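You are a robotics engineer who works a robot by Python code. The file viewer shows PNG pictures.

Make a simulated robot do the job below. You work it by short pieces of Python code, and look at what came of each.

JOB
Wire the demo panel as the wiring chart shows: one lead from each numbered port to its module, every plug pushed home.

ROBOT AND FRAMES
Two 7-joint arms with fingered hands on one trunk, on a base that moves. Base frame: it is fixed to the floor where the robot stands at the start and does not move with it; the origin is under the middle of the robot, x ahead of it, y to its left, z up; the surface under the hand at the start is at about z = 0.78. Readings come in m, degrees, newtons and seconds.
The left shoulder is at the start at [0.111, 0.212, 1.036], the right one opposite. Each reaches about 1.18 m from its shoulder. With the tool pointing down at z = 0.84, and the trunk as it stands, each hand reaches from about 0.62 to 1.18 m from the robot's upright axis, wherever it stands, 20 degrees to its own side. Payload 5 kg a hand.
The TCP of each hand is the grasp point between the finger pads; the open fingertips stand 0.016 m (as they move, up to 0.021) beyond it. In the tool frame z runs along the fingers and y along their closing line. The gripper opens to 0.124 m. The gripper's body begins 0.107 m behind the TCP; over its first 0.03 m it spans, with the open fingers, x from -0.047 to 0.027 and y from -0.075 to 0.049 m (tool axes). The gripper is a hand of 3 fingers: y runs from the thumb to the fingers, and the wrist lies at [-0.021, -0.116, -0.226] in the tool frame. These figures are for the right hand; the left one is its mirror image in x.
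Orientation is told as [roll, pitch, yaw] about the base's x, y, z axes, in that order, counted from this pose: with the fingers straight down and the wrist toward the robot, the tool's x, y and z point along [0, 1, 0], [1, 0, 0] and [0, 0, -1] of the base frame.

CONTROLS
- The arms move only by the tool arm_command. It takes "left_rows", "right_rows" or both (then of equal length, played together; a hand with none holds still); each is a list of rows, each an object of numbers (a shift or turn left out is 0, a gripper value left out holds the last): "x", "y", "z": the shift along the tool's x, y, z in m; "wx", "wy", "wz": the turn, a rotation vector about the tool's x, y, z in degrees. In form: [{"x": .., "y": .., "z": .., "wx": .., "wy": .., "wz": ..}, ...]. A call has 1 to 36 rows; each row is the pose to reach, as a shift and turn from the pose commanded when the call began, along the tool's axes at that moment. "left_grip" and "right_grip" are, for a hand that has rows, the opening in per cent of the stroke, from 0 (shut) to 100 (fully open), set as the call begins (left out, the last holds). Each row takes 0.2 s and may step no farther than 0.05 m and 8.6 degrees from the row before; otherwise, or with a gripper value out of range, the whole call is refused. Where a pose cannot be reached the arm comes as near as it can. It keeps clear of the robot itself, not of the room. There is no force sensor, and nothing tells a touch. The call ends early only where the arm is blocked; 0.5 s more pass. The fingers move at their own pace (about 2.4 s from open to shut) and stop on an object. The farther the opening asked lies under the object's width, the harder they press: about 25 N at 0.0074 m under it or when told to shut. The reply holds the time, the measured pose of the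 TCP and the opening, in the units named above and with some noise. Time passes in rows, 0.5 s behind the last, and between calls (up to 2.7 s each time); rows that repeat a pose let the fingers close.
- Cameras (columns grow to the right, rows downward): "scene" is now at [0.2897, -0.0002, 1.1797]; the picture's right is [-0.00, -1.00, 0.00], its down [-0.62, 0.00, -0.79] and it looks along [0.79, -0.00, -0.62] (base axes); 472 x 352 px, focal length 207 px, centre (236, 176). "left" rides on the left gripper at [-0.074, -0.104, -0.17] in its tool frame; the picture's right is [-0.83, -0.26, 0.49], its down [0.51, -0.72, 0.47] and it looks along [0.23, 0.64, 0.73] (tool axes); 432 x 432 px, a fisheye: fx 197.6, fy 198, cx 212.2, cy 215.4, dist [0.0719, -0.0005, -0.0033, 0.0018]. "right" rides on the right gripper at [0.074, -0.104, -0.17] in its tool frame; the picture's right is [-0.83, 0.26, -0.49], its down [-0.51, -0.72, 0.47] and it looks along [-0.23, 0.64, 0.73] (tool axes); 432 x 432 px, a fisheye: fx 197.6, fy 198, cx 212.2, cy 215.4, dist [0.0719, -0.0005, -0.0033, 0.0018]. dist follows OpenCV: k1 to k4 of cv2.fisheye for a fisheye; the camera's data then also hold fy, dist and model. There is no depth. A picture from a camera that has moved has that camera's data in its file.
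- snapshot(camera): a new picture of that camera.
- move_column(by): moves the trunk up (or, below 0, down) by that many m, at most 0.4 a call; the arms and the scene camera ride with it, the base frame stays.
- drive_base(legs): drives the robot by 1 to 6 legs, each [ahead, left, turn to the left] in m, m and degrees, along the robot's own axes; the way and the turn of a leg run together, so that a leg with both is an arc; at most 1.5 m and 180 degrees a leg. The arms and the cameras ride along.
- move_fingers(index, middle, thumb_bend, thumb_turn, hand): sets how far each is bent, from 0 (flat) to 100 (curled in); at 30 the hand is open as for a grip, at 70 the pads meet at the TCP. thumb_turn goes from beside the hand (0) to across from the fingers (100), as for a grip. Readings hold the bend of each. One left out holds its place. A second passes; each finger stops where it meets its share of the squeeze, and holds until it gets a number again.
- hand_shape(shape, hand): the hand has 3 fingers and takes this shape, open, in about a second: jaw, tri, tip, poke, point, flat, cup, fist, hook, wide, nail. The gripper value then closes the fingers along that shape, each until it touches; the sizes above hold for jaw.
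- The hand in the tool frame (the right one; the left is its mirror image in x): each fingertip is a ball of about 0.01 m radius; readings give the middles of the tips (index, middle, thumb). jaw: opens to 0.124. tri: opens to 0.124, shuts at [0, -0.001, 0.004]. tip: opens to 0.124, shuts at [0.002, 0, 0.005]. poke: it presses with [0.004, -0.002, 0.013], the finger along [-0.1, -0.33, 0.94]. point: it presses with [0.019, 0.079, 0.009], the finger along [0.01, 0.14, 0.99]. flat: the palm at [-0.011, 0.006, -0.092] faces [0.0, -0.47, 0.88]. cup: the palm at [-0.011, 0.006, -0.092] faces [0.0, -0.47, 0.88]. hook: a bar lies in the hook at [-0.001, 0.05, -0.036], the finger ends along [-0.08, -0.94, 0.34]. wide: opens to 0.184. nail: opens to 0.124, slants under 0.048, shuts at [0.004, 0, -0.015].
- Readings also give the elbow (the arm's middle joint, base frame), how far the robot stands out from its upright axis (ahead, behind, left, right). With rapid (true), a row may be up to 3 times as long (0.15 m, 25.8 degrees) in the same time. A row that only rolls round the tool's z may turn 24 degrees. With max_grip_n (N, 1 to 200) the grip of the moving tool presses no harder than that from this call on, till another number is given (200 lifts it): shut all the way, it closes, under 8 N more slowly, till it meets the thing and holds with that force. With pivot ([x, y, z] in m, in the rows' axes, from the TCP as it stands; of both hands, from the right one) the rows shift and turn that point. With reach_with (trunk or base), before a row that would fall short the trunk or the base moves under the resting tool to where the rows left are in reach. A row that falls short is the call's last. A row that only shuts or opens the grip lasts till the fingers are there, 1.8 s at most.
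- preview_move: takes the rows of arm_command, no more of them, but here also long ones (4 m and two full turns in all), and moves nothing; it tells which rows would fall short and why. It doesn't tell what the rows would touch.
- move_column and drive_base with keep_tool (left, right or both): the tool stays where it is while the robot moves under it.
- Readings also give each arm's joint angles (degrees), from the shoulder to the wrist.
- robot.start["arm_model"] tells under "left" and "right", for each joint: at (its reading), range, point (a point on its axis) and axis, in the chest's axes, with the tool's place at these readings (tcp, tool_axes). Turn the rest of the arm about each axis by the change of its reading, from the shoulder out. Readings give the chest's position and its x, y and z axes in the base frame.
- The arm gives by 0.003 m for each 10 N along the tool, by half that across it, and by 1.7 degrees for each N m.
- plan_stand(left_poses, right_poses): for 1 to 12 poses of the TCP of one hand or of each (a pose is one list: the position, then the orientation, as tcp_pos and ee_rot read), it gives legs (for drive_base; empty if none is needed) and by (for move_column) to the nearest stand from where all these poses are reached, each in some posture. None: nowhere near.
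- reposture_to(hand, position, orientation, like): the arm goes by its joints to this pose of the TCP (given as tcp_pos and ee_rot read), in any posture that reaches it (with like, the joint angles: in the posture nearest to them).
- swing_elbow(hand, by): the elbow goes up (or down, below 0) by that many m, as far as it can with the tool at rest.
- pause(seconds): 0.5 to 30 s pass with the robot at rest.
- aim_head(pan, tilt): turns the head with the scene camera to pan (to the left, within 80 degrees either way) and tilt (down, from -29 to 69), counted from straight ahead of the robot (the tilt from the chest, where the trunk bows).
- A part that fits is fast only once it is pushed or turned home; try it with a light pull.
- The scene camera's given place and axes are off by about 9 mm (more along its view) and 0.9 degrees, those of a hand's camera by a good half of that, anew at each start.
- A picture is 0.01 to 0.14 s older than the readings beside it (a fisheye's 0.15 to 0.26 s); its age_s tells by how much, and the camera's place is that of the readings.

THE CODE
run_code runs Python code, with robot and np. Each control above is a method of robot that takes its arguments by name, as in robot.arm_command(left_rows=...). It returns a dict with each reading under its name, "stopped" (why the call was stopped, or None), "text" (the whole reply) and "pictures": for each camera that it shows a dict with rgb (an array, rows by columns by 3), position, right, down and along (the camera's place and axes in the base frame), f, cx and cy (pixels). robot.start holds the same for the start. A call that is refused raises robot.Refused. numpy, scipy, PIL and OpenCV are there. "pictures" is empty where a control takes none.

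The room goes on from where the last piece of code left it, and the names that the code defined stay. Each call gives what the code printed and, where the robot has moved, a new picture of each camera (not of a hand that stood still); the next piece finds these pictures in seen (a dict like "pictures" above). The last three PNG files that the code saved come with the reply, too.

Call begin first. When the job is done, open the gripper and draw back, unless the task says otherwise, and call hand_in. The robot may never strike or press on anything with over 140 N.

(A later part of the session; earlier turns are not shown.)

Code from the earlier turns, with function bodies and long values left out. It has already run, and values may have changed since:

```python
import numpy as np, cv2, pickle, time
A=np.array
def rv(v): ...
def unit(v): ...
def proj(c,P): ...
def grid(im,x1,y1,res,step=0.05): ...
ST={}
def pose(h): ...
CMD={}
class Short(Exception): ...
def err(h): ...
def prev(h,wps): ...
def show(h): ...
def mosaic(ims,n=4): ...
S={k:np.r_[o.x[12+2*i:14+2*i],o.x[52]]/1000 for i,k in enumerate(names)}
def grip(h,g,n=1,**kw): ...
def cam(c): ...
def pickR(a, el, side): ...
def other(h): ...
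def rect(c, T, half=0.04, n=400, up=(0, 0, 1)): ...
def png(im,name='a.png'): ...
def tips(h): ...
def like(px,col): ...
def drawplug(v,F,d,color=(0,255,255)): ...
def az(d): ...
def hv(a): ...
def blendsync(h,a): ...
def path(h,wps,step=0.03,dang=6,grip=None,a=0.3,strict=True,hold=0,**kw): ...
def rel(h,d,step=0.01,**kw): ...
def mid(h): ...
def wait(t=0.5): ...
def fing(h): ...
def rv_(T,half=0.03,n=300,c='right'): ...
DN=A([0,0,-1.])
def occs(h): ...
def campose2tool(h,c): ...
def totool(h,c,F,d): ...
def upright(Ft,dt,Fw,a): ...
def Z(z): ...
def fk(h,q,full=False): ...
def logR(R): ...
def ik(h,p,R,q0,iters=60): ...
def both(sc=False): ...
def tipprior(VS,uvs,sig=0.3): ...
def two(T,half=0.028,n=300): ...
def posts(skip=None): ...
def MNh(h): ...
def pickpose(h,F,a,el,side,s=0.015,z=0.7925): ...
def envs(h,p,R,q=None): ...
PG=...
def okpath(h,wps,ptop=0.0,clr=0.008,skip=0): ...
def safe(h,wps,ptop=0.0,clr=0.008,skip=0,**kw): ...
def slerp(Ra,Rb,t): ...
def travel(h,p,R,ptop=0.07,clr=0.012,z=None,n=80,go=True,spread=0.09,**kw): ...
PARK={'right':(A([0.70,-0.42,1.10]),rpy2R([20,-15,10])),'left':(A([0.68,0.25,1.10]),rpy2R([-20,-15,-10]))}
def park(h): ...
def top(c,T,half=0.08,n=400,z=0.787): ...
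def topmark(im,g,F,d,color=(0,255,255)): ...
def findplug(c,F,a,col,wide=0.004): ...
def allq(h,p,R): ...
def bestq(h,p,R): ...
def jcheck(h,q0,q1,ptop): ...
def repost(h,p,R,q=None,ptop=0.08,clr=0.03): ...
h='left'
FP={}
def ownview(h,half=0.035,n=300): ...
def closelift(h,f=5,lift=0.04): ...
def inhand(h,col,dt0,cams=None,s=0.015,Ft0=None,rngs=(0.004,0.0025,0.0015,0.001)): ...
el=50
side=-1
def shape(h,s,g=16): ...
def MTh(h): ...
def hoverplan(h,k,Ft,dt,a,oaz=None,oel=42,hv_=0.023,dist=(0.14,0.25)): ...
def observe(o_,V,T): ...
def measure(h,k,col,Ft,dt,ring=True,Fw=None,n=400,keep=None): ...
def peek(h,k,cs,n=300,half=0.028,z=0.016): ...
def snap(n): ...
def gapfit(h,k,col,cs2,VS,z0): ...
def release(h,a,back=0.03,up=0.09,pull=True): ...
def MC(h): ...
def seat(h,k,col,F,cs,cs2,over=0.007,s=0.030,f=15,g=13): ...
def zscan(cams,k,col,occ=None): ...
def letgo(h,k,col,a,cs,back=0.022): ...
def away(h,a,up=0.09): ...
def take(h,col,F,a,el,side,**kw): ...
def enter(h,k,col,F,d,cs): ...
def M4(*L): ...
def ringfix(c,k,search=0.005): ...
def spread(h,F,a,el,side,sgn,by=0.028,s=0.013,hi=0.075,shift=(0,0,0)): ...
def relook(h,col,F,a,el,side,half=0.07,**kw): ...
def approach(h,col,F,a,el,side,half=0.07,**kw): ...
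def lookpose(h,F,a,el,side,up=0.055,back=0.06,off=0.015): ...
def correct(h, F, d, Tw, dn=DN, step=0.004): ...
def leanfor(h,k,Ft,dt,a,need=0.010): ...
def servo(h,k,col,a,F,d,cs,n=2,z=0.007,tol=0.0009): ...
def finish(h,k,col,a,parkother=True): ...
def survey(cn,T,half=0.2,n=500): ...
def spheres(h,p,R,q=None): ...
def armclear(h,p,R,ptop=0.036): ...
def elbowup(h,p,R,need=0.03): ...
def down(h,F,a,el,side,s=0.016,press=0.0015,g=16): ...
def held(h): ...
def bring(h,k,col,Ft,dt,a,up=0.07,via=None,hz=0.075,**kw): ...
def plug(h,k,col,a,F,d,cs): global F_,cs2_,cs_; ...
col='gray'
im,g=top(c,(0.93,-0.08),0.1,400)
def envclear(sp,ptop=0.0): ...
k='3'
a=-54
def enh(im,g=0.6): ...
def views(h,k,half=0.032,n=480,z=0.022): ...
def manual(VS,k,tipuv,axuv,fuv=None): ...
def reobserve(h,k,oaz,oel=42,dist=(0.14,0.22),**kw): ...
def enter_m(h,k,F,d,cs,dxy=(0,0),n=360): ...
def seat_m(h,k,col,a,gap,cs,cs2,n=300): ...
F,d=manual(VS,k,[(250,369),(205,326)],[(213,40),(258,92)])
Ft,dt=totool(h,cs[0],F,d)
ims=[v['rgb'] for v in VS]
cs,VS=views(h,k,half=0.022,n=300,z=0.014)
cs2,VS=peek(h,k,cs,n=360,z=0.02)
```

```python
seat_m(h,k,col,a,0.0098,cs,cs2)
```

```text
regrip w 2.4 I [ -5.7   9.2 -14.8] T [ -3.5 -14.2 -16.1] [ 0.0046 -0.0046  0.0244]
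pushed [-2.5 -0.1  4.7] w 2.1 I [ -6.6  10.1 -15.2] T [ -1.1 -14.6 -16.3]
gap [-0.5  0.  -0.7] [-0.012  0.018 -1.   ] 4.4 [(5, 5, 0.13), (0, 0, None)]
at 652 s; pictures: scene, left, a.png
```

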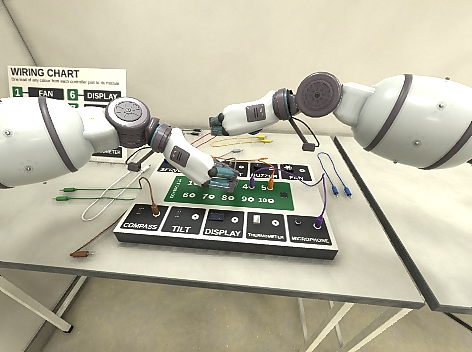

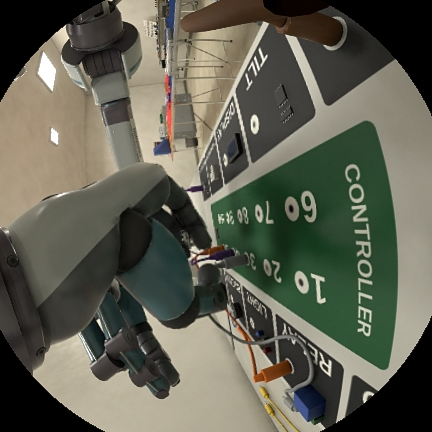

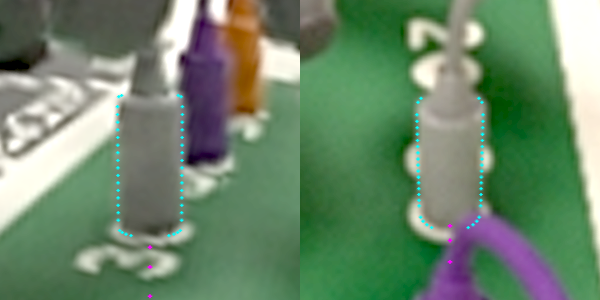

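```python
def away(h,a,up=0.09):
    rel(h,-hv(a)*0.012+Z(0.03),step=0.01); rel(h,-hv(a)*0.01+Z(up-0.015),step=0.015)
open('lib33.py','a').write('''
def away(h,a,up=0.09):
    rel(h,-hv(a)*0.012+Z(0.03),step=0.01); rel(h,-hv(a)*0.01+Z(up-0.015),step=0.015)
''')
finish(h,k,col,a)
travel(h,A([0.90,0.0,0.96]),pickR(-85,55,-1)); png(survey('left',(0.95,-0.1),0.2,560))
```

```text
at 669 s; pictures: scene, right, left, a.png
```

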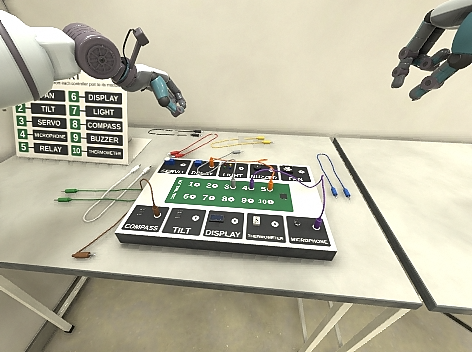

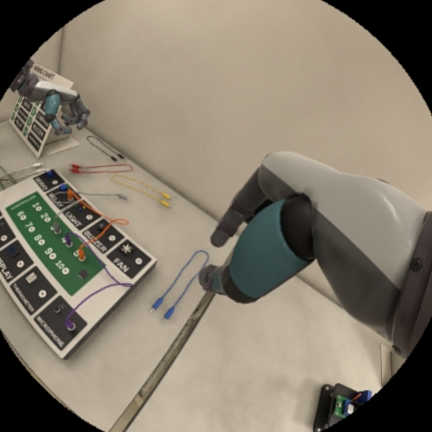

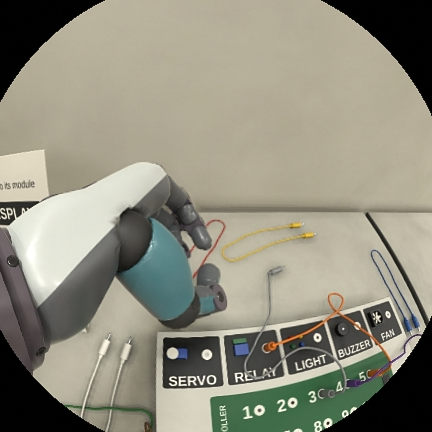

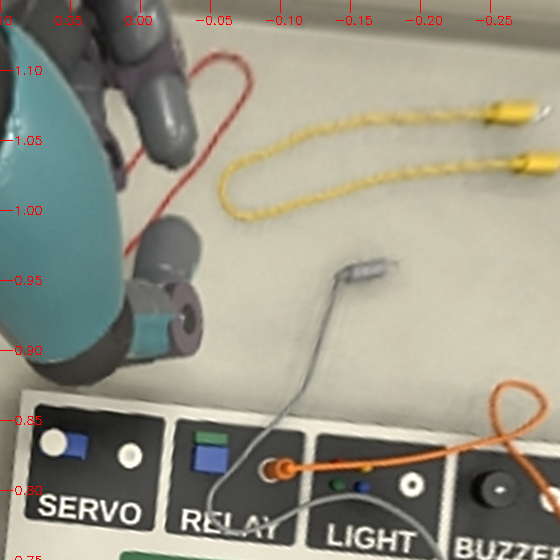

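```python
F,a,im,info=approach(h,col,(0.960,-0.175),-82,el,side)
assert info[0][0]>30
Ft,dt,ims=take(h,col,F,a,el,side); M4([im],ims)
```

```text
gray [ 0.9589 -0.1811  0.787 ] -82.2 [(37, 37, 0.27)]
down [ 1.5 -0.4 -0.7] w 20.1 I [ -5.2  20.4 -14. ] T [ -1.9 -21.1 -16.4] [0.7905 0.7903] elbow z 1.0516
shut [ 1.3 -0.2 -1. ] w 5.7 I [ -5.9  10.9 -14.1] T [ -2.5 -14.8 -17.4] [0.7907 0.7912]
lift w 5.8 I [ -5.9  10.9 -14.1] T [ -2.5 -14.8 -17.4]
inhand [-13.1  -6.6  -1.3] [-0.733 -0.362  0.576] ang 54.8 s 16.6 [(13, 13, 0.28)]
at 680 s; pictures: scene, left, a.png
```

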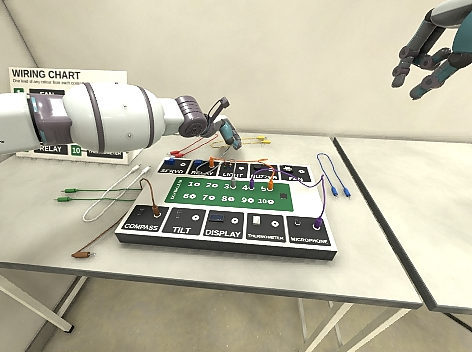

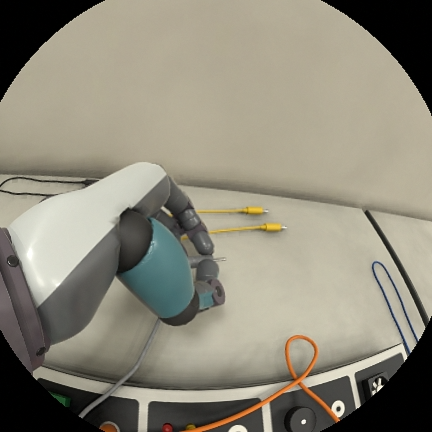

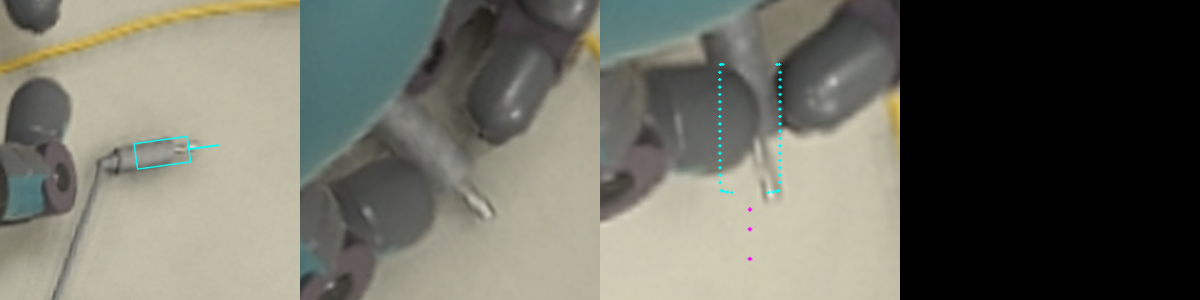

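```python
rel(h,Z(-0.03),step=0.008); rel(h,Z(-0.009),step=0.003); grip(h,16,max_grip_n=200); rel(h,Z(0.003),step=0.003); rel(h,-hv(a)*0.0095,step=0.004); rel(h,Z(-0.004),step=0.002,hold=1)
v0=ownview(h); print(closelift(h))
Ft,dt=A([-0.0118,-0.0015,-0.001]),unit([-0.80,-0.06,0.595])
v=ownview(h); p,R=pose(h); v['rgb']=enh(v['rgb']); drawplug(v,p+R@Ft,R@dt); png(mosaic([v0['rgb'],v['rgb']],2))
```

```text
shut [ 0.6 -0.2 -0.5] w 5.4 I [ -6.3  10.9 -14. ] T [ -3.3 -15.8 -16.8] [0.7915 0.7917]
lift w 4.5 I [ -6.3  10.9 -14. ] T [ -3.2 -15.  -16.6]
True
at 691 s; pictures: scene, left, a.png
```

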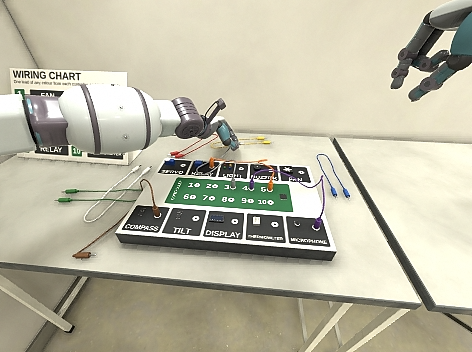

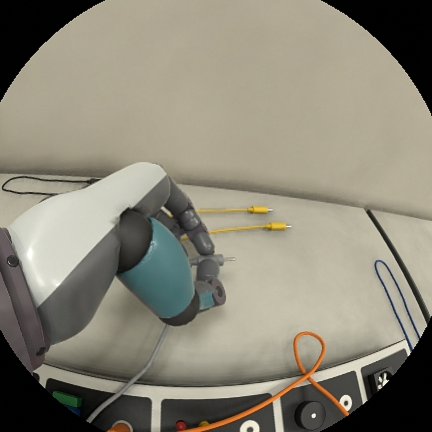

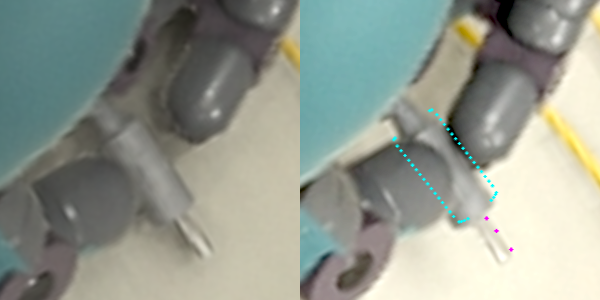

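```python
lib34=r'''
def bring_m(h,k,Ft,dt,a,up=0.07,via=None,hz=0.075,**kw):
    p,R,V=hoverplan(h,k,Ft,dt,a,**kw)
    if not V: raise Short('no observer pose')
    if up: rel(h,Z(up),step=0.015)
    for w in (via or []): travel(h,w[0],pose(h)[1] if w[1] is None else (R if isinstance(w[1],str) else w[1]),ptop=0.05,step=0.02)
    travel(h,p+Z(hz),R,ptop=0.05,step=0.02)
    if not held(h): raise Short('plug lost')
    elbowup(h,p-Z(0.015),R,0.02); safe(h,[(p+Z(0.025),R)],step=0.015,clr=0.003)
    observe(other(h),V,S[k]); path(h,[(p,R)],step=0.008)
    return show_m(h,k,Ft,dt)
def show_m(h,k,Ft,dt,**kw):
    cs,VS=views(h,k,**kw); pt,Rt=campose2tool(h,cs[0]); F,d=pt+Rt@Ft,Rt@dt; print('model tip',((F+d*0.014-S[k])*1000).round(1),d.round(3))
    for v in VS:
        drawplug(v,F,d); print('  tip,front,rear px',proj(v,A([F+d*0.014,F,F-d*0.025])).round().astype(int).tolist())
    png(mosaic([v['rgb'] for v in VS],2)); return F,d,cs,VS
def fix_m(h,k,a,F,d,cs,z=0.005):
    Ft,dt=totool(h,cs[0],F,d); t,dn=leanfor(h,k,Ft,dt,a); print('in-hand %.1f lean %d'%(np.degrees(np.arccos(dt[2])),t),Ft)
    correct(h,F,d,S[k]+Z(z),dn); return Ft,dt
'''
open('lib34.py','w').write(lib34); exec(lib34)
Ft,dt=A([-0.013,-0.002,0.0]),unit([-0.82,-0.08,0.565])
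k='SERVO'; a=-55
F,d,cs,VS=bring_m(h,k,Ft,dt,a,up=0.05,via=[(A([0.96,-0.03,0.89]),None)],oaz=-100)
```

```text
home clearance {'table': 43, 'wall': 274, 'panel': 1, 'chart': 76, 'posts': -5, 'toy': 777} q [ 135.   51. -108.   84.  -15.   62.   25.]
observer az -104 el 50 d 0.161
[(28, (0.75, 1.2, -0.2)), (14, (0.95, 0.2, 0.0))]
model tip [ 0.7 -0.3  9.7] [ 0.     0.002 -1.   ]
  tip,front,rear px [[235, 328], [235, 226], [235, 38]]
  tip,front,rear px [[245, 302], [245, 231], [246, 78]]
at 708 s; pictures: scene, right, left, a.png
```

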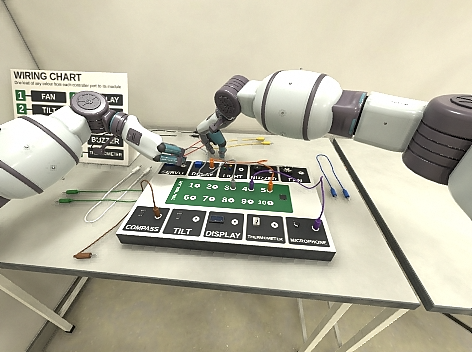

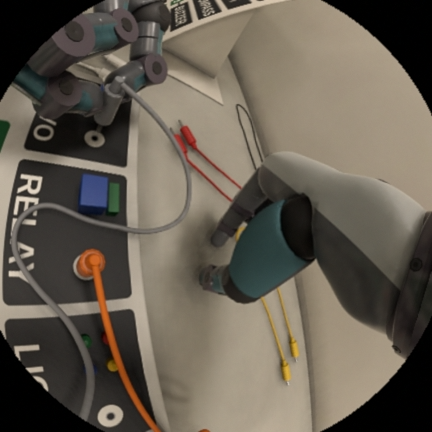

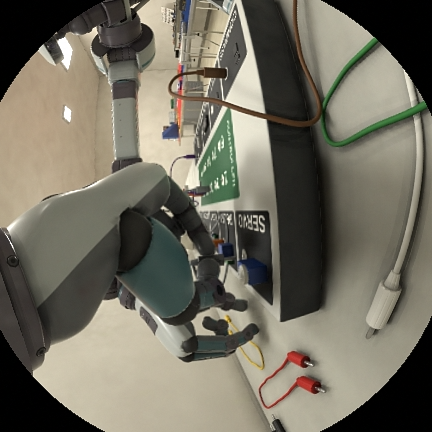

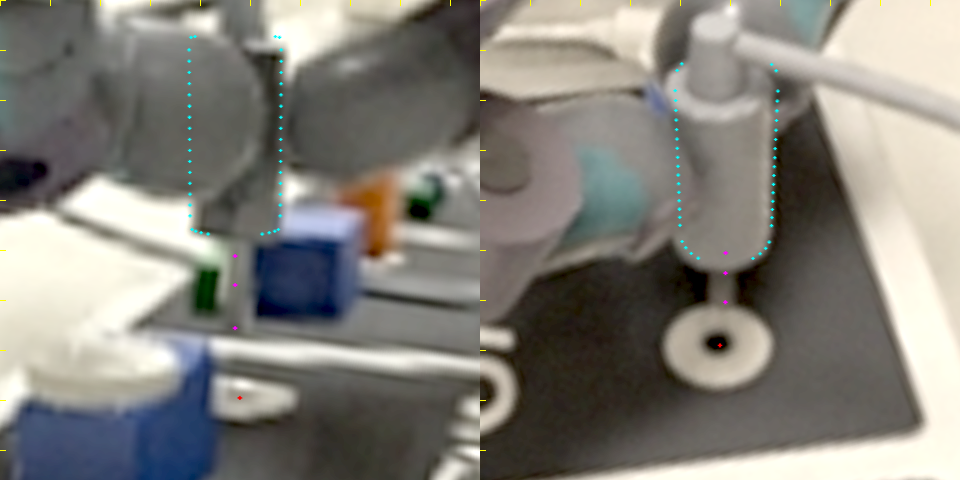

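```python
F,d=manual(VS,k,[(238,334),(242,308)],[(240,46),(236,84)],[(238,232),(241,237)])
Ft,dt=fix_m(h,k,a,F,d,cs,z=0.003)
F,d,cs,VS=show_m(h,k,Ft,dt,half=0.02,n=360,z=0.012)
```

```text
manual F [ 0.1 -0.1 22.8] tip [ 0.3 -0.6  8.8] d [ 0.013 -0.032 -0.999] [-0.  -0.1 -0.   0.3  0.3  0.3 -0.  -0.2 -0.1 -0.3  0.1 -0.2]
in-hand 53.6 lean 0 [-0.0141 -0.0018  0.0001]
[(28, (0.79, 1.0, 0.0)), (12, (0.89, 0.2, 0.0))]
model tip [-0.   0.9  2.7] [ 0.004  0.001 -1.   ]
  tip,front,rear px [[178, 262], [179, 140], [180, -88]]
  tip,front,rear px [[177, 228], [177, 145], [176, -36]]
at 710 s; pictures: scene, left, a.png
```

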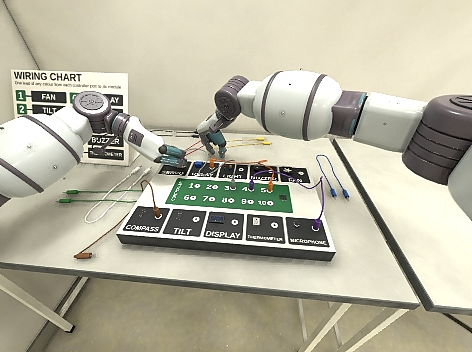

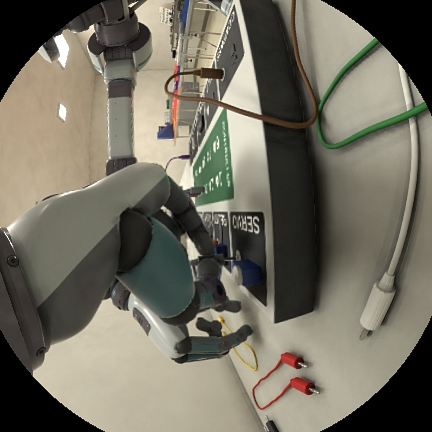

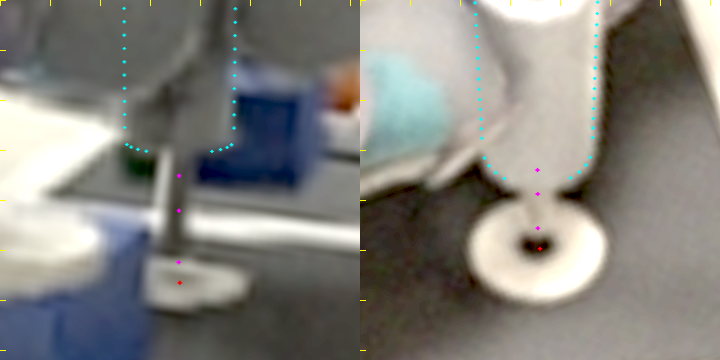

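```python
cs2=enter_m(h,k,F,d,cs,dxy=(0,-0.0007),n=300)
```

```text
w 2.2 I [ -6.3   9.8 -14. ] T [ -2.7 -14.9 -17.3]
at 713 s; pictures: scene, left, a.png
```

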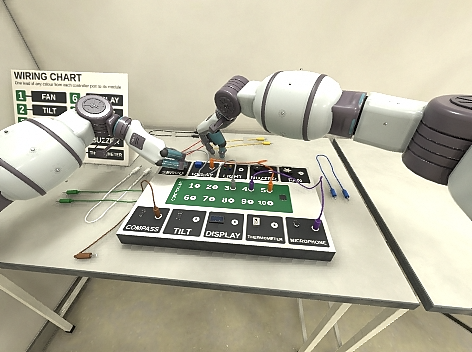

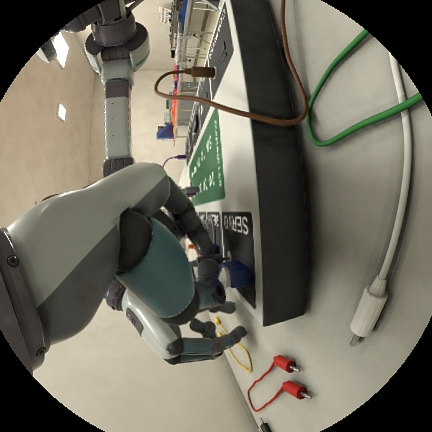

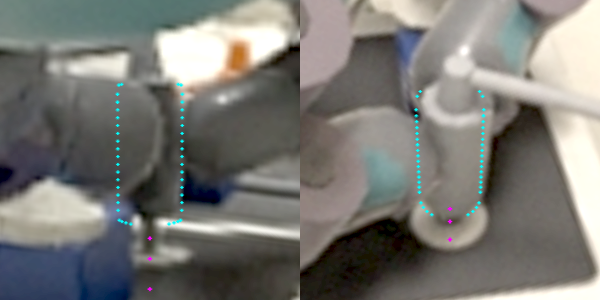

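```python
seat_m(h,k,col,a,0.0085,cs,cs2)
```

```text
regrip w 3.7 I [ -6.7  10.6 -14.4] T [ -2.  -13.6 -17.3] [ 0.004  -0.0046  0.0154]
pushed [-0.5  0.3  6.1] w 3.6 I [ -5.7  10.6 -15.4] T [ -1.8 -12.6 -17.4]
gap [ 1.7  0.4 -2.8] [-0.02  -0.002 -1.   ] 3.1 [(3, 3, 0.43), (4, 4, 0.08)]
at 727 s; pictures: scene, left, a.png
```

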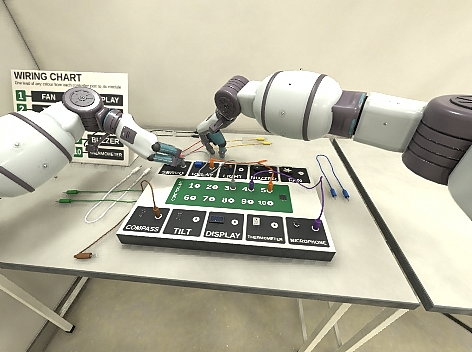

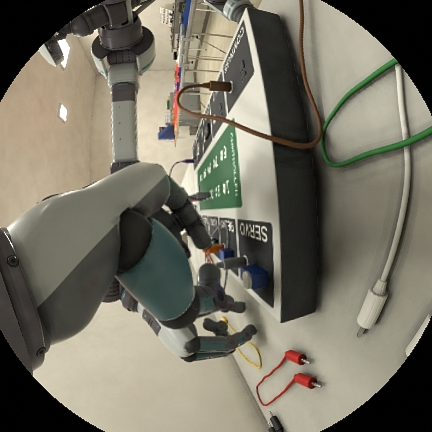

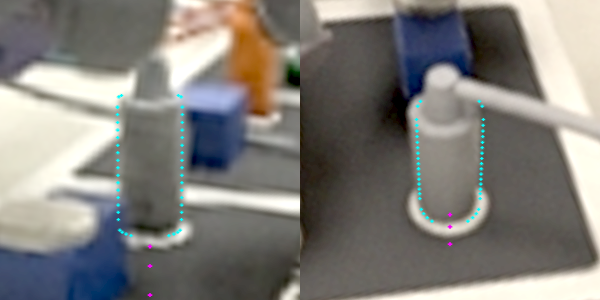

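```python
finish(h,k,col,a)
col='white'
travel(h,A([0.80,0.17,0.90]),pickR(-45,62,-1),ptop=0.05); wait(0.7); c=cam(snap(h))
im,g=top(c,(0.82,0.17),0.1,400)
for i,(x,y,a_) in enumerate(PG['white']):
    F,d,info=findplug(c,(x,y),a_,col); print(F,round(az(d),1),info); topmark(im,g,F,d,(255,0,0)); FP[col,i]=(F,az(d))
png(grid(im,*g)); show(h)
```

```text
Traceback (most recent call last):
  File "code92", line 4, in <module>
    travel(h,A([0.80,0.17,0.90]),pickR(-45,62,-1),ptop=0.05); wait(0.7); c=cam(snap(h))
    ~~~~~~^^^^^^^^^^^^^^^^^^^^^^^^^^^^^^^^^^^^^^^^^^^^^^^^^^
Short: no way {'ik': 0.0, 'arm': 0.454, 'jm': 1.439, 'table': 0.079, 'wall': 0.317, 'panel': 0.061, 'chart': 0.099, 'posts': 0.109, 'toy': 0.8, 'q': array([107.,  65., -60., 118.,  47., -81., 103.]), 't': 'left hand would fall short: row 9 (row 9: joint 6, 7 at its end (1 is at the shoulder); short by 0.041 m and 112.0 degrees; another posture of the arm reaches the last pose; with reach_with the robot looks for a place from which the rows are in reach)\nleft fin'}
at 736 s; pictures: scene, right, left
```

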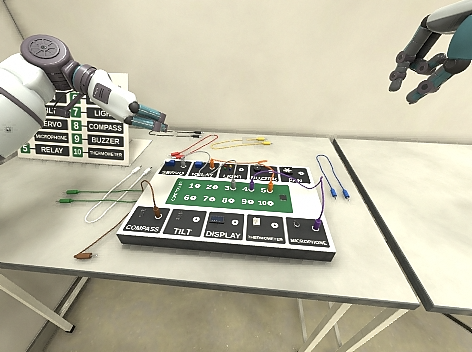

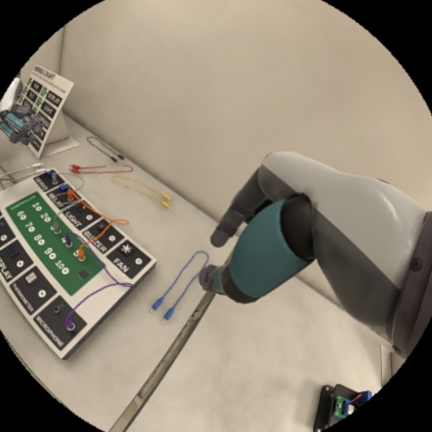

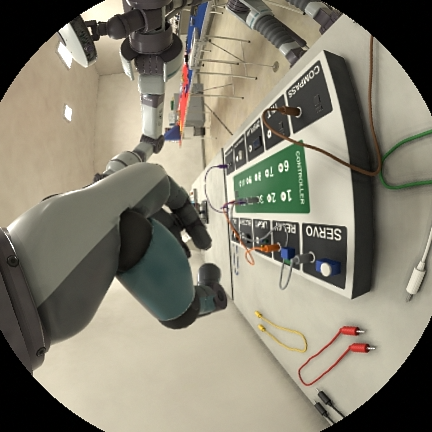

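```python
lib35=r'''
def rehome(h):
    p,R=pose(h); tgt=np.r_[min(p[0],0.76),np.clip(p[1],-0.45,0.08),max(p[2],1.03)]
    try: travel(h,tgt,R,n=10)
    except Short: safe(h,[(np.r_[p[:2],max(p[2],1.02)],R)])
    repost(h,*PARK[h]); show(h)
def go(h,p,R,**kw):
    try: return travel(h,p,R,**{'n':25,**kw})
    except Short as e:
        print('rehome after',str(e)[-150:]); rehome(h); return travel(h,p,R,**kw)
def park(h): go(h,*PARK[h])
def approach(h,col,F,a,el,side,half=0.07,**kw):
    p,R=lookpose(h,F,a,el,side,**kw); go(h,p+Z(0.075),R,ptop=0.06); return relook(h,col,F,a,el,side,half,**kw)
'''
open('lib35.py','w').write(lib35); exec(lib35)
show(h)
go(h,A([0.80,0.17,0.90]),pickR(-45,62,-1),ptop=0.05); wait(0.7); c=cam(snap(h))
im,g=top(c,(0.82,0.17),0.1,400)
for i,(x,y,a_) in enumerate(PG['white']):
    F,d,info=findplug(c,(x,y),a_,col); print(F,round(az(d),1),info); topmark(im,g,F,d,(255,0,0)); FP[col,i]=(F,az(d))
png(grid(im,*g)); show(h)
```

```text
left [0.805, 0.0338, 0.9684] [53.6, -3.9, -141.5] w 0.0164 q [105.3, 49.8, -48.7, 86.9, 130.8, -81.2, -123.0] elb [0.4177, 0.4125, 0.9549] chest [0.0902, -0.1495, 1.0684]
rehome after e': 0.089, 'wall': 0.245, 'panel': 0.052, 'chart': 0.099, 'posts': 0.097, 'toy': 0.825, 'q': array([ 170.,   39., -147.,  130.,   37.,  -73., -172.])}
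left [0.6803, 0.1012, 1.1005] [-20.0, -15.0, -10.0] w 0.0164 q [129.1, 74.8, -61.6, 122.6, 86.9, -62.9, 46.5] elb [0.2631, 0.5168, 1.0748] chest [0.09, -0.1496, 1.0668]
[0.8589 0.1723 0.787 ] -27.8 [(31, 31, 0.39)]
[0.8519 0.1358 0.787 ] -13.3 [(27, 28, 0.29)]
left [0.7998, 0.1688, 0.9] [-28.0, 0.1, 44.8] w 0.0164 q [116.1, 66.9, -72.5, 117.7, 49.0, -77.5, 106.1] elb [0.3219, 0.4867, 1.0262] chest [0.0884, -0.15, 1.0702]
at 745 s; pictures: scene, left, a.png
```

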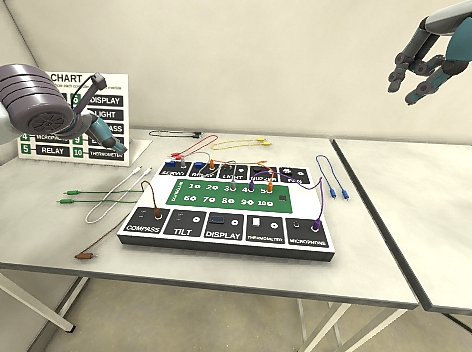

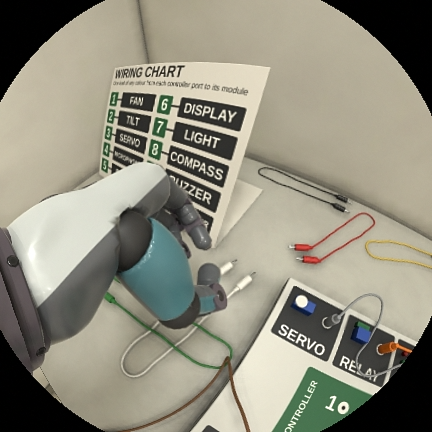

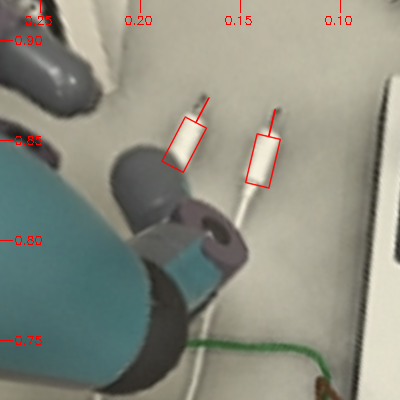

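```python
lib36=r'''
def drag(h,F,a,el,side,wps,s=0.013,hi=0.075,shift=(0,0,0),f=3,z=0.7932,to_nail=True,endshift=(0,0,0)):
    """light fingertip pinch, slide the plug along (F,a) waypoints on the table"""
    def ps(F,a): R=pickR(a,el,side); G=np.r_[A(F)[:2],z]-hv(a)*s; return G-R@MTh(h),R
    p,R=ps(F,a); elbowup(h,p,R)
    if ST[h+'_shape']!='tip': path(h,[(p+Z(hi)+A(shift,float),R)],step=0.02)
    shape(h,'tip',15); path(h,[(p+Z(0.04),R),(p+Z(0.015),R)],step=0.015); blendsync(h,0.4); path(h,[(p,R)],step=0.005,hold=1,a=0)
    grip(h,0,max_grip_n=f); print('drag grip',err(h)[0].round(1),fing(h),tips(h)[[0,2],2]); v0=ownview(h)['rgb']
    path(h,[ps(*w) for w in wps],step=0.006,dang=3,a=0); print('drag end',err(h)[0].round(1),fing(h)); v1=ownview(h)['rgb']
    grip(h,15,max_grip_n=200); rel(h,Z(0.02),step=0.007); rel(h,Z(hi-0.02)+A(endshift,float),step=0.02)
    if to_nail: shape(h,'nail',16)
    return [v0,v1]
'''
open('lib36.py','w').write(lib36); exec(lib36)
for F,a in [((0.860,0.173),-22),((0.79,0.235),-55)]:
    R=pickR(a,60,-1); p=np.r_[F,0.793]-hv(a)*0.013-R@MTh(h); q,e=ik(h,p,R,ST['left_joint angles']); print(q.round(0),e,envs(h,p,R,q),prev(h,[(p,R)])['text'][:50])
ims=drag(h,(0.860,0.173),-22,60,-1,[((0.835,0.195),-30),((0.79,0.235),-55)],shift=(-0.03,-0.01,0),hi=0.09)
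F,a,im,info=relook(h,col,(0.79,0.235),-55,el,side); M4(ims,[im])
```

```text
[110.  58. -77. 110.  34. -88. 130.] 1.6357092887696737e-05 {'table': 20, 'wall': 291, 'panel': 45, 'chart': 20, 'posts': 55, 'toy': 864} every row is in reach
left fingertips at the last 
[106.  78. -76. 114.  49. -52.  95.] 1.2913820791753918e-05 {'table': 20, 'wall': 335, 'panel': 122, 'chart': 60, 'posts': 160, 'toy': 983} every row is in reach
left fingertips at the last 
drag grip [-0.6  1.2  1. ] w 2.0 I [-3.2  9.8  6.2] T [ -0.1 -14.7   4.2] [0.7934 0.7936]
drag end [0.9 0.6 2.5] w 2.7 I [-2.9  9.4  4.8] T [ -0.6 -13.5   3.5]
white [0.8034 0.2434 0.787 ] -32.3 [(11, 11, 0.29)]
at 768 s; pictures: scene, left, a.png
```

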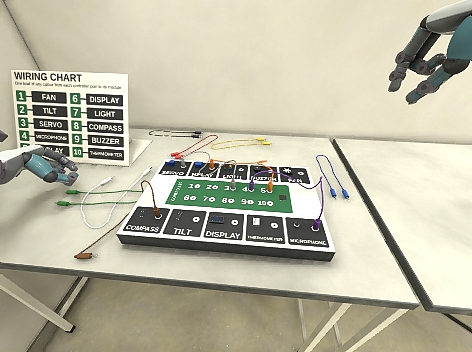

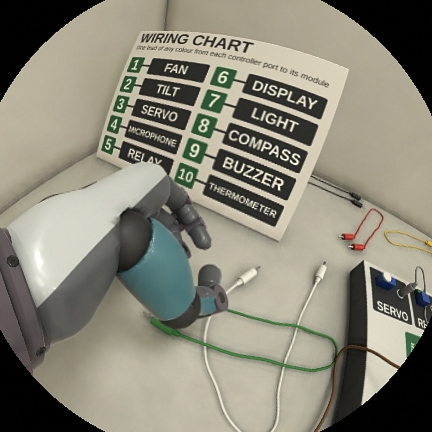

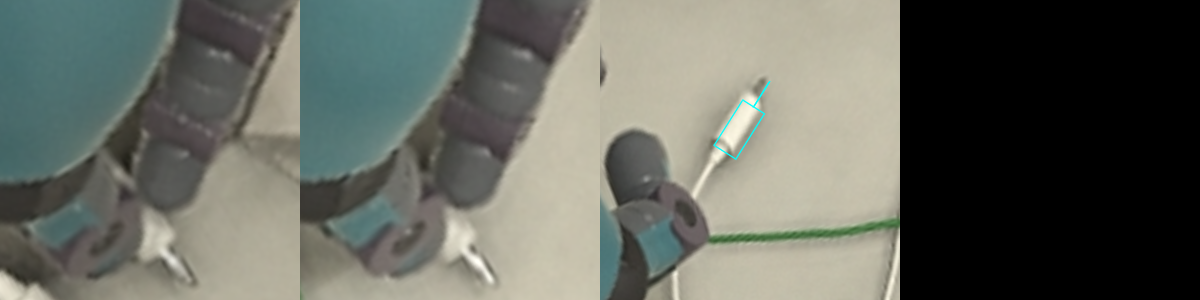

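```python
lib37=r'''
_like0=like
WH=[0.15,700.]
def like(px,col):
    if col!='white': return _like0(px,col)
    px=np.maximum(px,1.); s=px.sum(-1,keepdims=True); dc=np.linalg.norm(px/s-A([.345,.34,.315]),axis=-1)
    return np.exp(-(dc/0.05)**2-(np.minimum(np.log(s[...,0]/WH[1]),0)/WH[0])**2)
'''
open('lib37.py','w').write(lib37); exec(lib37)
F,a,im,info=relook(h,col,(0.805,0.243),-33,el,side,half=0.04)
p,R=pickpose(h,F,a,el,side); q,e=ik(h,p,R,ST['left_joint angles']); print(q.round(0),e,envs(h,p,R,q)); png(im)
```

```text
white [0.8061 0.2466 0.787 ] -22.3 [(24, 24, 0.31)]
[102.  71. -76. 118.  26. -75. 138.] 9.821473787484625e-07 {'table': 1, 'wall': 346, 'panel': 100, 'chart': 53, 'posts': 111, 'toy': 948}
at 770 s; pictures: scene, left, a.png
```

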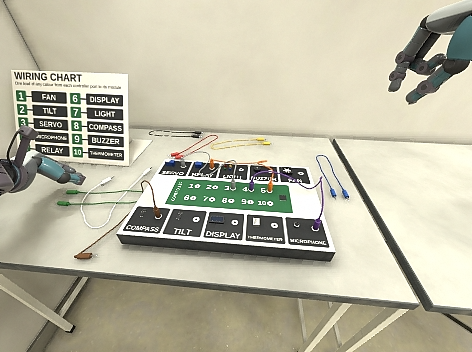

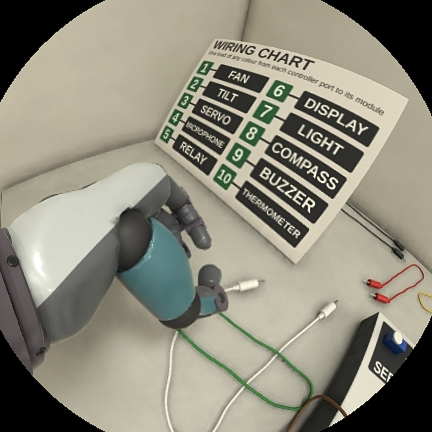

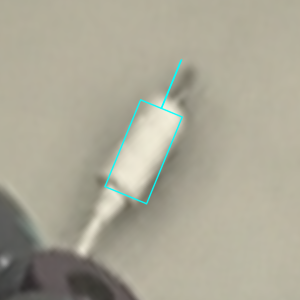

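```python
F,a=A([0.806,0.2447,0.787]),-31
down(h,F,a,el,side); v0=ownview(h); print(closelift(h))
Ft,dt=A([-0.0125,-0.0018,-0.0005]),unit([-0.81,-0.07,0.58])
v=ownview(h); p,R=pose(h); drawplug(v,p+R@Ft,R@dt,(255,0,0)); png(mosaic([v0['rgb'],v['rgb']],2))
```

```text
down [-0.8  0.8 -0.9] w 19.8 I [ -4.8  20.  -13.9] T [ -3.9 -21.1 -16.9] [0.79   0.7918] elbow z 0.9979
shut [-0.9  0.9 -1.1] w 5.6 I [ -6.4  11.1 -14. ] T [ -2.8 -15.4 -17.2] [0.7909 0.7911]
lift w 5.3 I [ -6.4  11.1 -14. ] T [ -3.5 -15.7 -17.2]
True
at 777 s; pictures: scene, left, a.png
```

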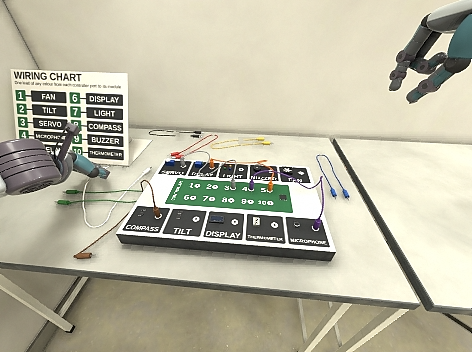

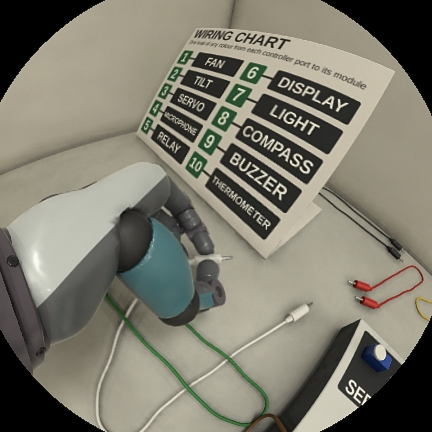

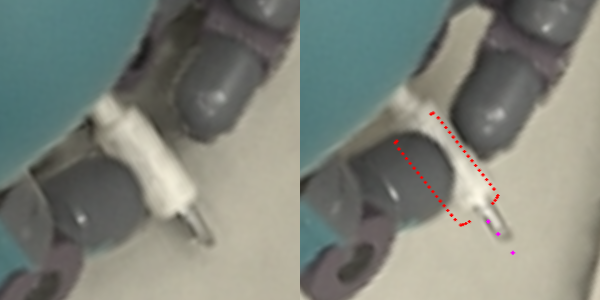

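```python
Ft=Ft-dt*0.003
k='2'; a=-54
F,d,cs,VS=bring_m(h,k,Ft,dt,a,up=0.08,via=[(A([0.79,0.05,0.93]),None)],oaz=-102,oel=40)
```

```text
home clearance {'table': 40, 'wall': 363, 'panel': -2, 'chart': 172, 'posts': 20, 'toy': 671} q [ 140.   52. -114.  105.  -16.   42.   30.]
Traceback (most recent call last):
  File "code97", line 4, in <module>
    F,d,cs,VS=bring_m(h,k,Ft,dt,a,up=0.08,via=[(A([0.79,0.05,0.93]),None)],oaz=-102,oel=40)
              ~~~~~~~^^^^^^^^^^^^^^^^^^^^^^^^^^^^^^^^^^^^^^^^^^^^^^^^^^^^^^^^^^^^^^^^^^^^^^
Short: no way {'ik': 0.193, 'arm': 0.373, 'jm': 0.0, 'table': 0.09, 'wall': 0.309, 'panel': 0.034, 'chart': 0.135, 'posts': 0.079, 'toy': 0.675, 'q': array([ 125.,   60., -102.,  109.,  164.,  -40.,  172.])}
at 782 s; pictures: scene, left
```

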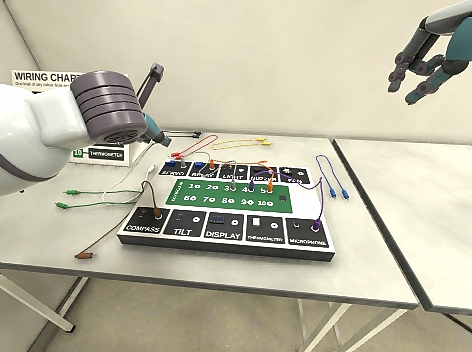

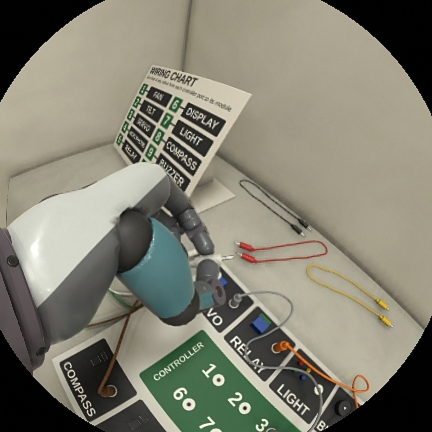

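```python
F,d,cs,VS=bring_m(h,k,Ft,dt,a,up=0.0,via=[(A([0.78,0.0,0.94]),pickR(-115,55,-1))],oaz=-102,oel=40)
```

```text
home clearance {'table': 40, 'wall': 363, 'panel': -2, 'chart': 172, 'posts': 20, 'toy': 671} q [ 140.   52. -114.  105.  -16.   42.   30.]
elbow 0.901 -> 0.974 (clear was -0.006) None
observer az -97 el 46 d 0.207
[(35, (0.46, -0.2, 0.0)), (29, (0.81, 0.2, 0.2))]
model tip [1.2 0.4 8.7] [ 0.003  0.001 -1.   ]
  tip,front,rear px [[230, 336], [230, 235], [231, 46]]
  tip,front,rear px [[248, 308], [248, 233], [248, 78]]
at 806 s; pictures: scene, right, left, a.png
```

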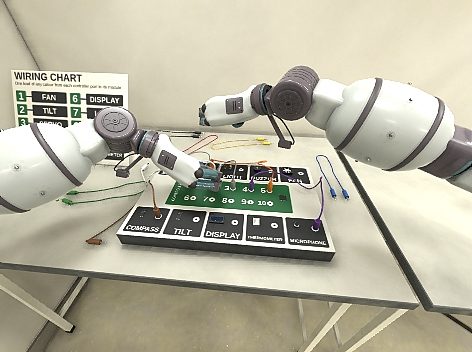

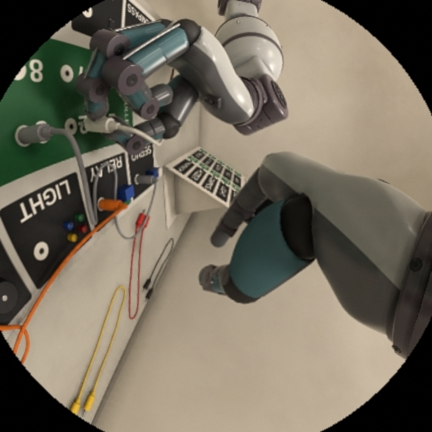

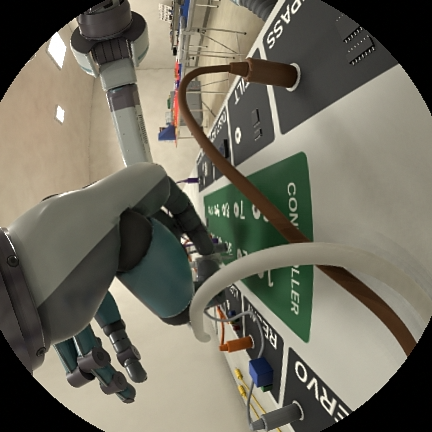

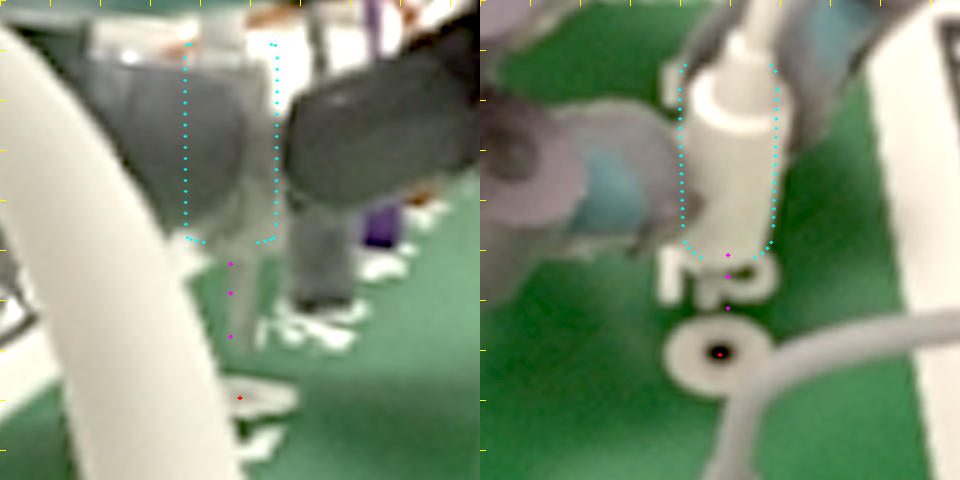

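```python
F,d=manual(VS,k,[(246,349),(233,308)],[(224,62),(261,96)],[(238,250),(243,236)])
Ft,dt=fix_m(h,k,a,F,d,cs,z=0.003)
F,d,cs,VS=show_m(h,k,Ft,dt,half=0.022,n=400,z=0.014)
```

```text
manual F [ 0.3  0.7 21.3] tip [-0.9  1.7  7.4] d [-0.086  0.073 -0.994] [-0.8  0.   0.4 -0.6 -0.9 -0.6  0.4  0.2 -0.9  0.9 -0.6  0.5]
in-hand 60.8 lean 0 [-0.0117 -0.0012 -0.002 ]
[(0, (0.47, 4.0, -3.4)), (30, (0.7, 0.2, 0.2))]
model tip [-1.5 -0.3 -0.5] [-0.005  0.002 -1.   ]
  tip,front,rear px [[213, 329], [213, 204], [212, -25]]
  tip,front,rear px [[187, 294], [187, 206], [187, 25]]
at 807 s; pictures: scene, left, a.png
```

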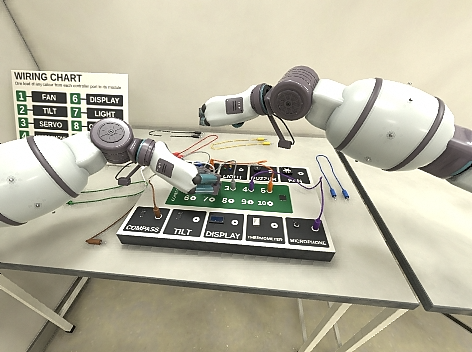

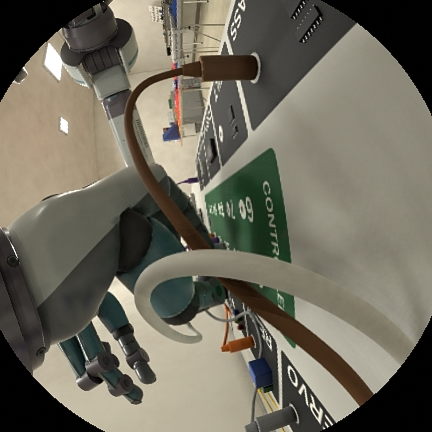

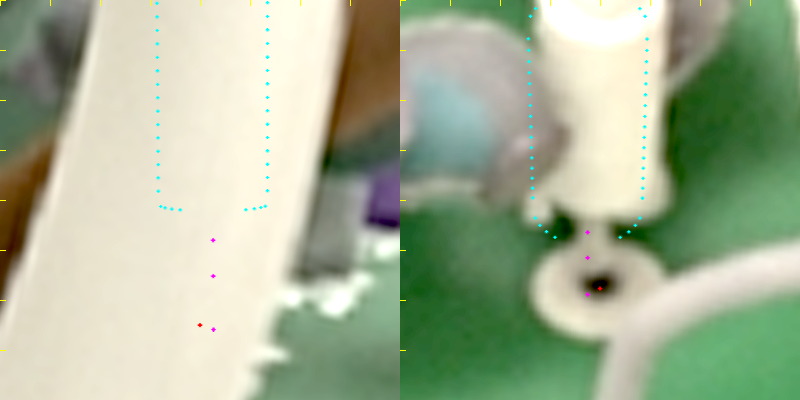

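```python
def obs1(h,k,cs,half=0.022,n=300,z=0.014,gap=None):
    wait(0.5); c=cam(snap(other(h))); c.update({kk:cs[1][kk] for kk in('position','right','down','along')}); v=rect(c,S[k]+Z(z),half,n); v['rgb']=enh(v['rgb'],0.9)
    if gap is not None: drawplug(v,S[k]+Z(gap),DN,(255,0,0))
    return v['rgb']
open('lib37.py','a').write('''
def obs1(h,k,cs,half=0.022,n=300,z=0.014,gap=None):
    wait(0.5); c=cam(snap(other(h))); c.update({kk:cs[1][kk] for kk in('position','right','down','along')}); v=rect(c,S[k]+Z(z),half,n); v['rgb']=enh(v['rgb'],0.9)
    if gap is not None: drawplug(v,S[k]+Z(gap),DN,(255,0,0))
    return v['rgb']
''')
rel(h,A([0.0003,0,-0.0025]),step=0.0015); i1=obs1(h,k,cs,gap=0.0145)
rel(h,Z(-0.003),step=0.0015); i2=obs1(h,k,cs,gap=0.0115); png(mosaic([i1,i2],2))
```

```text
at 810 s; pictures: scene, left, a.png
```

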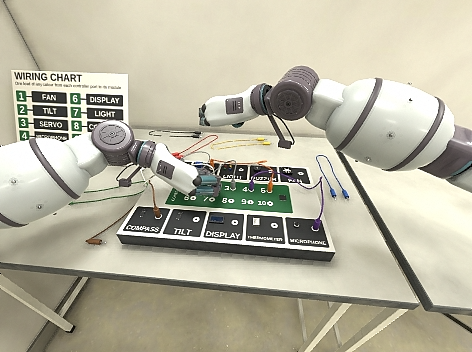

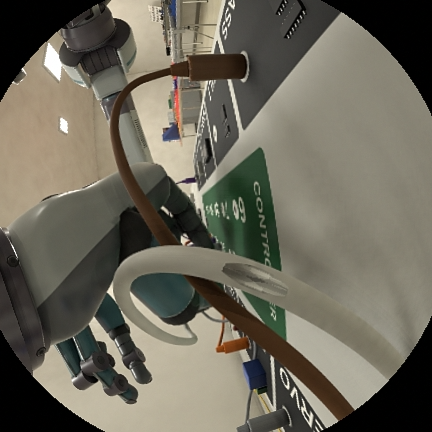

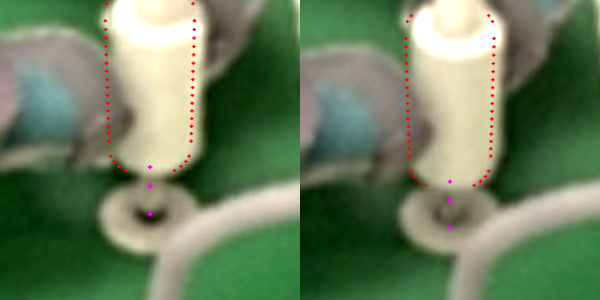

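```python
lib38=r'''
def seat_rel(h,k,a,Ft,gap,cs,slip=0.001,over=0.005,s=0.031):
    R=CMD[h][1]; dv=Z(s+slip)-R@(MC(h)-Ft); grip(h,13,max_grip_n=200)
    rel(h,Z(dv[2]),step=0.004); rel(h,[dv[0],dv[1],0],step=0.003); grip(h,0,max_grip_n=15); print('regrip',fing(h),dv.round(4)); i1=obs1(h,k,cs,0.03,z=0.02,gap=gap)
    rel(h,-Z(gap+over),step=0.0015,hold=2); print('pushed',err(h)[0].round(1),fing(h))
    rel(h,Z(0.009),step=0.003); grip(h,14,max_grip_n=200); rel(h,-hv(a)*0.018+Z(0.014),step=0.006)
    return [i1,obs1(h,k,cs,0.03,z=0.02,gap=0.0008)]
'''
open('lib38.py','w').write(lib38); exec(lib38)
grip(h,0,max_grip_n=10); rel(h,Z(-0.0045),step=0.0015); i0=obs1(h,k,cs,0.03,z=0.02,gap=0.007)
png(mosaic([i0]+seat_rel(h,k,a,Ft,0.008,cs),3))
```

```text
regrip w 1.6 I [ -5.7   9.  -15.2] T [ -3.1 -12.  -17.4] [ 0.0052 -0.0065  0.0187]
pushed [-0.4 -0.9  7.5] w 2.4 I [ -7.5   9.6 -15.7] T [ -0.9 -11.  -17.3]
at 824 s; pictures: scene, left, a.png
```

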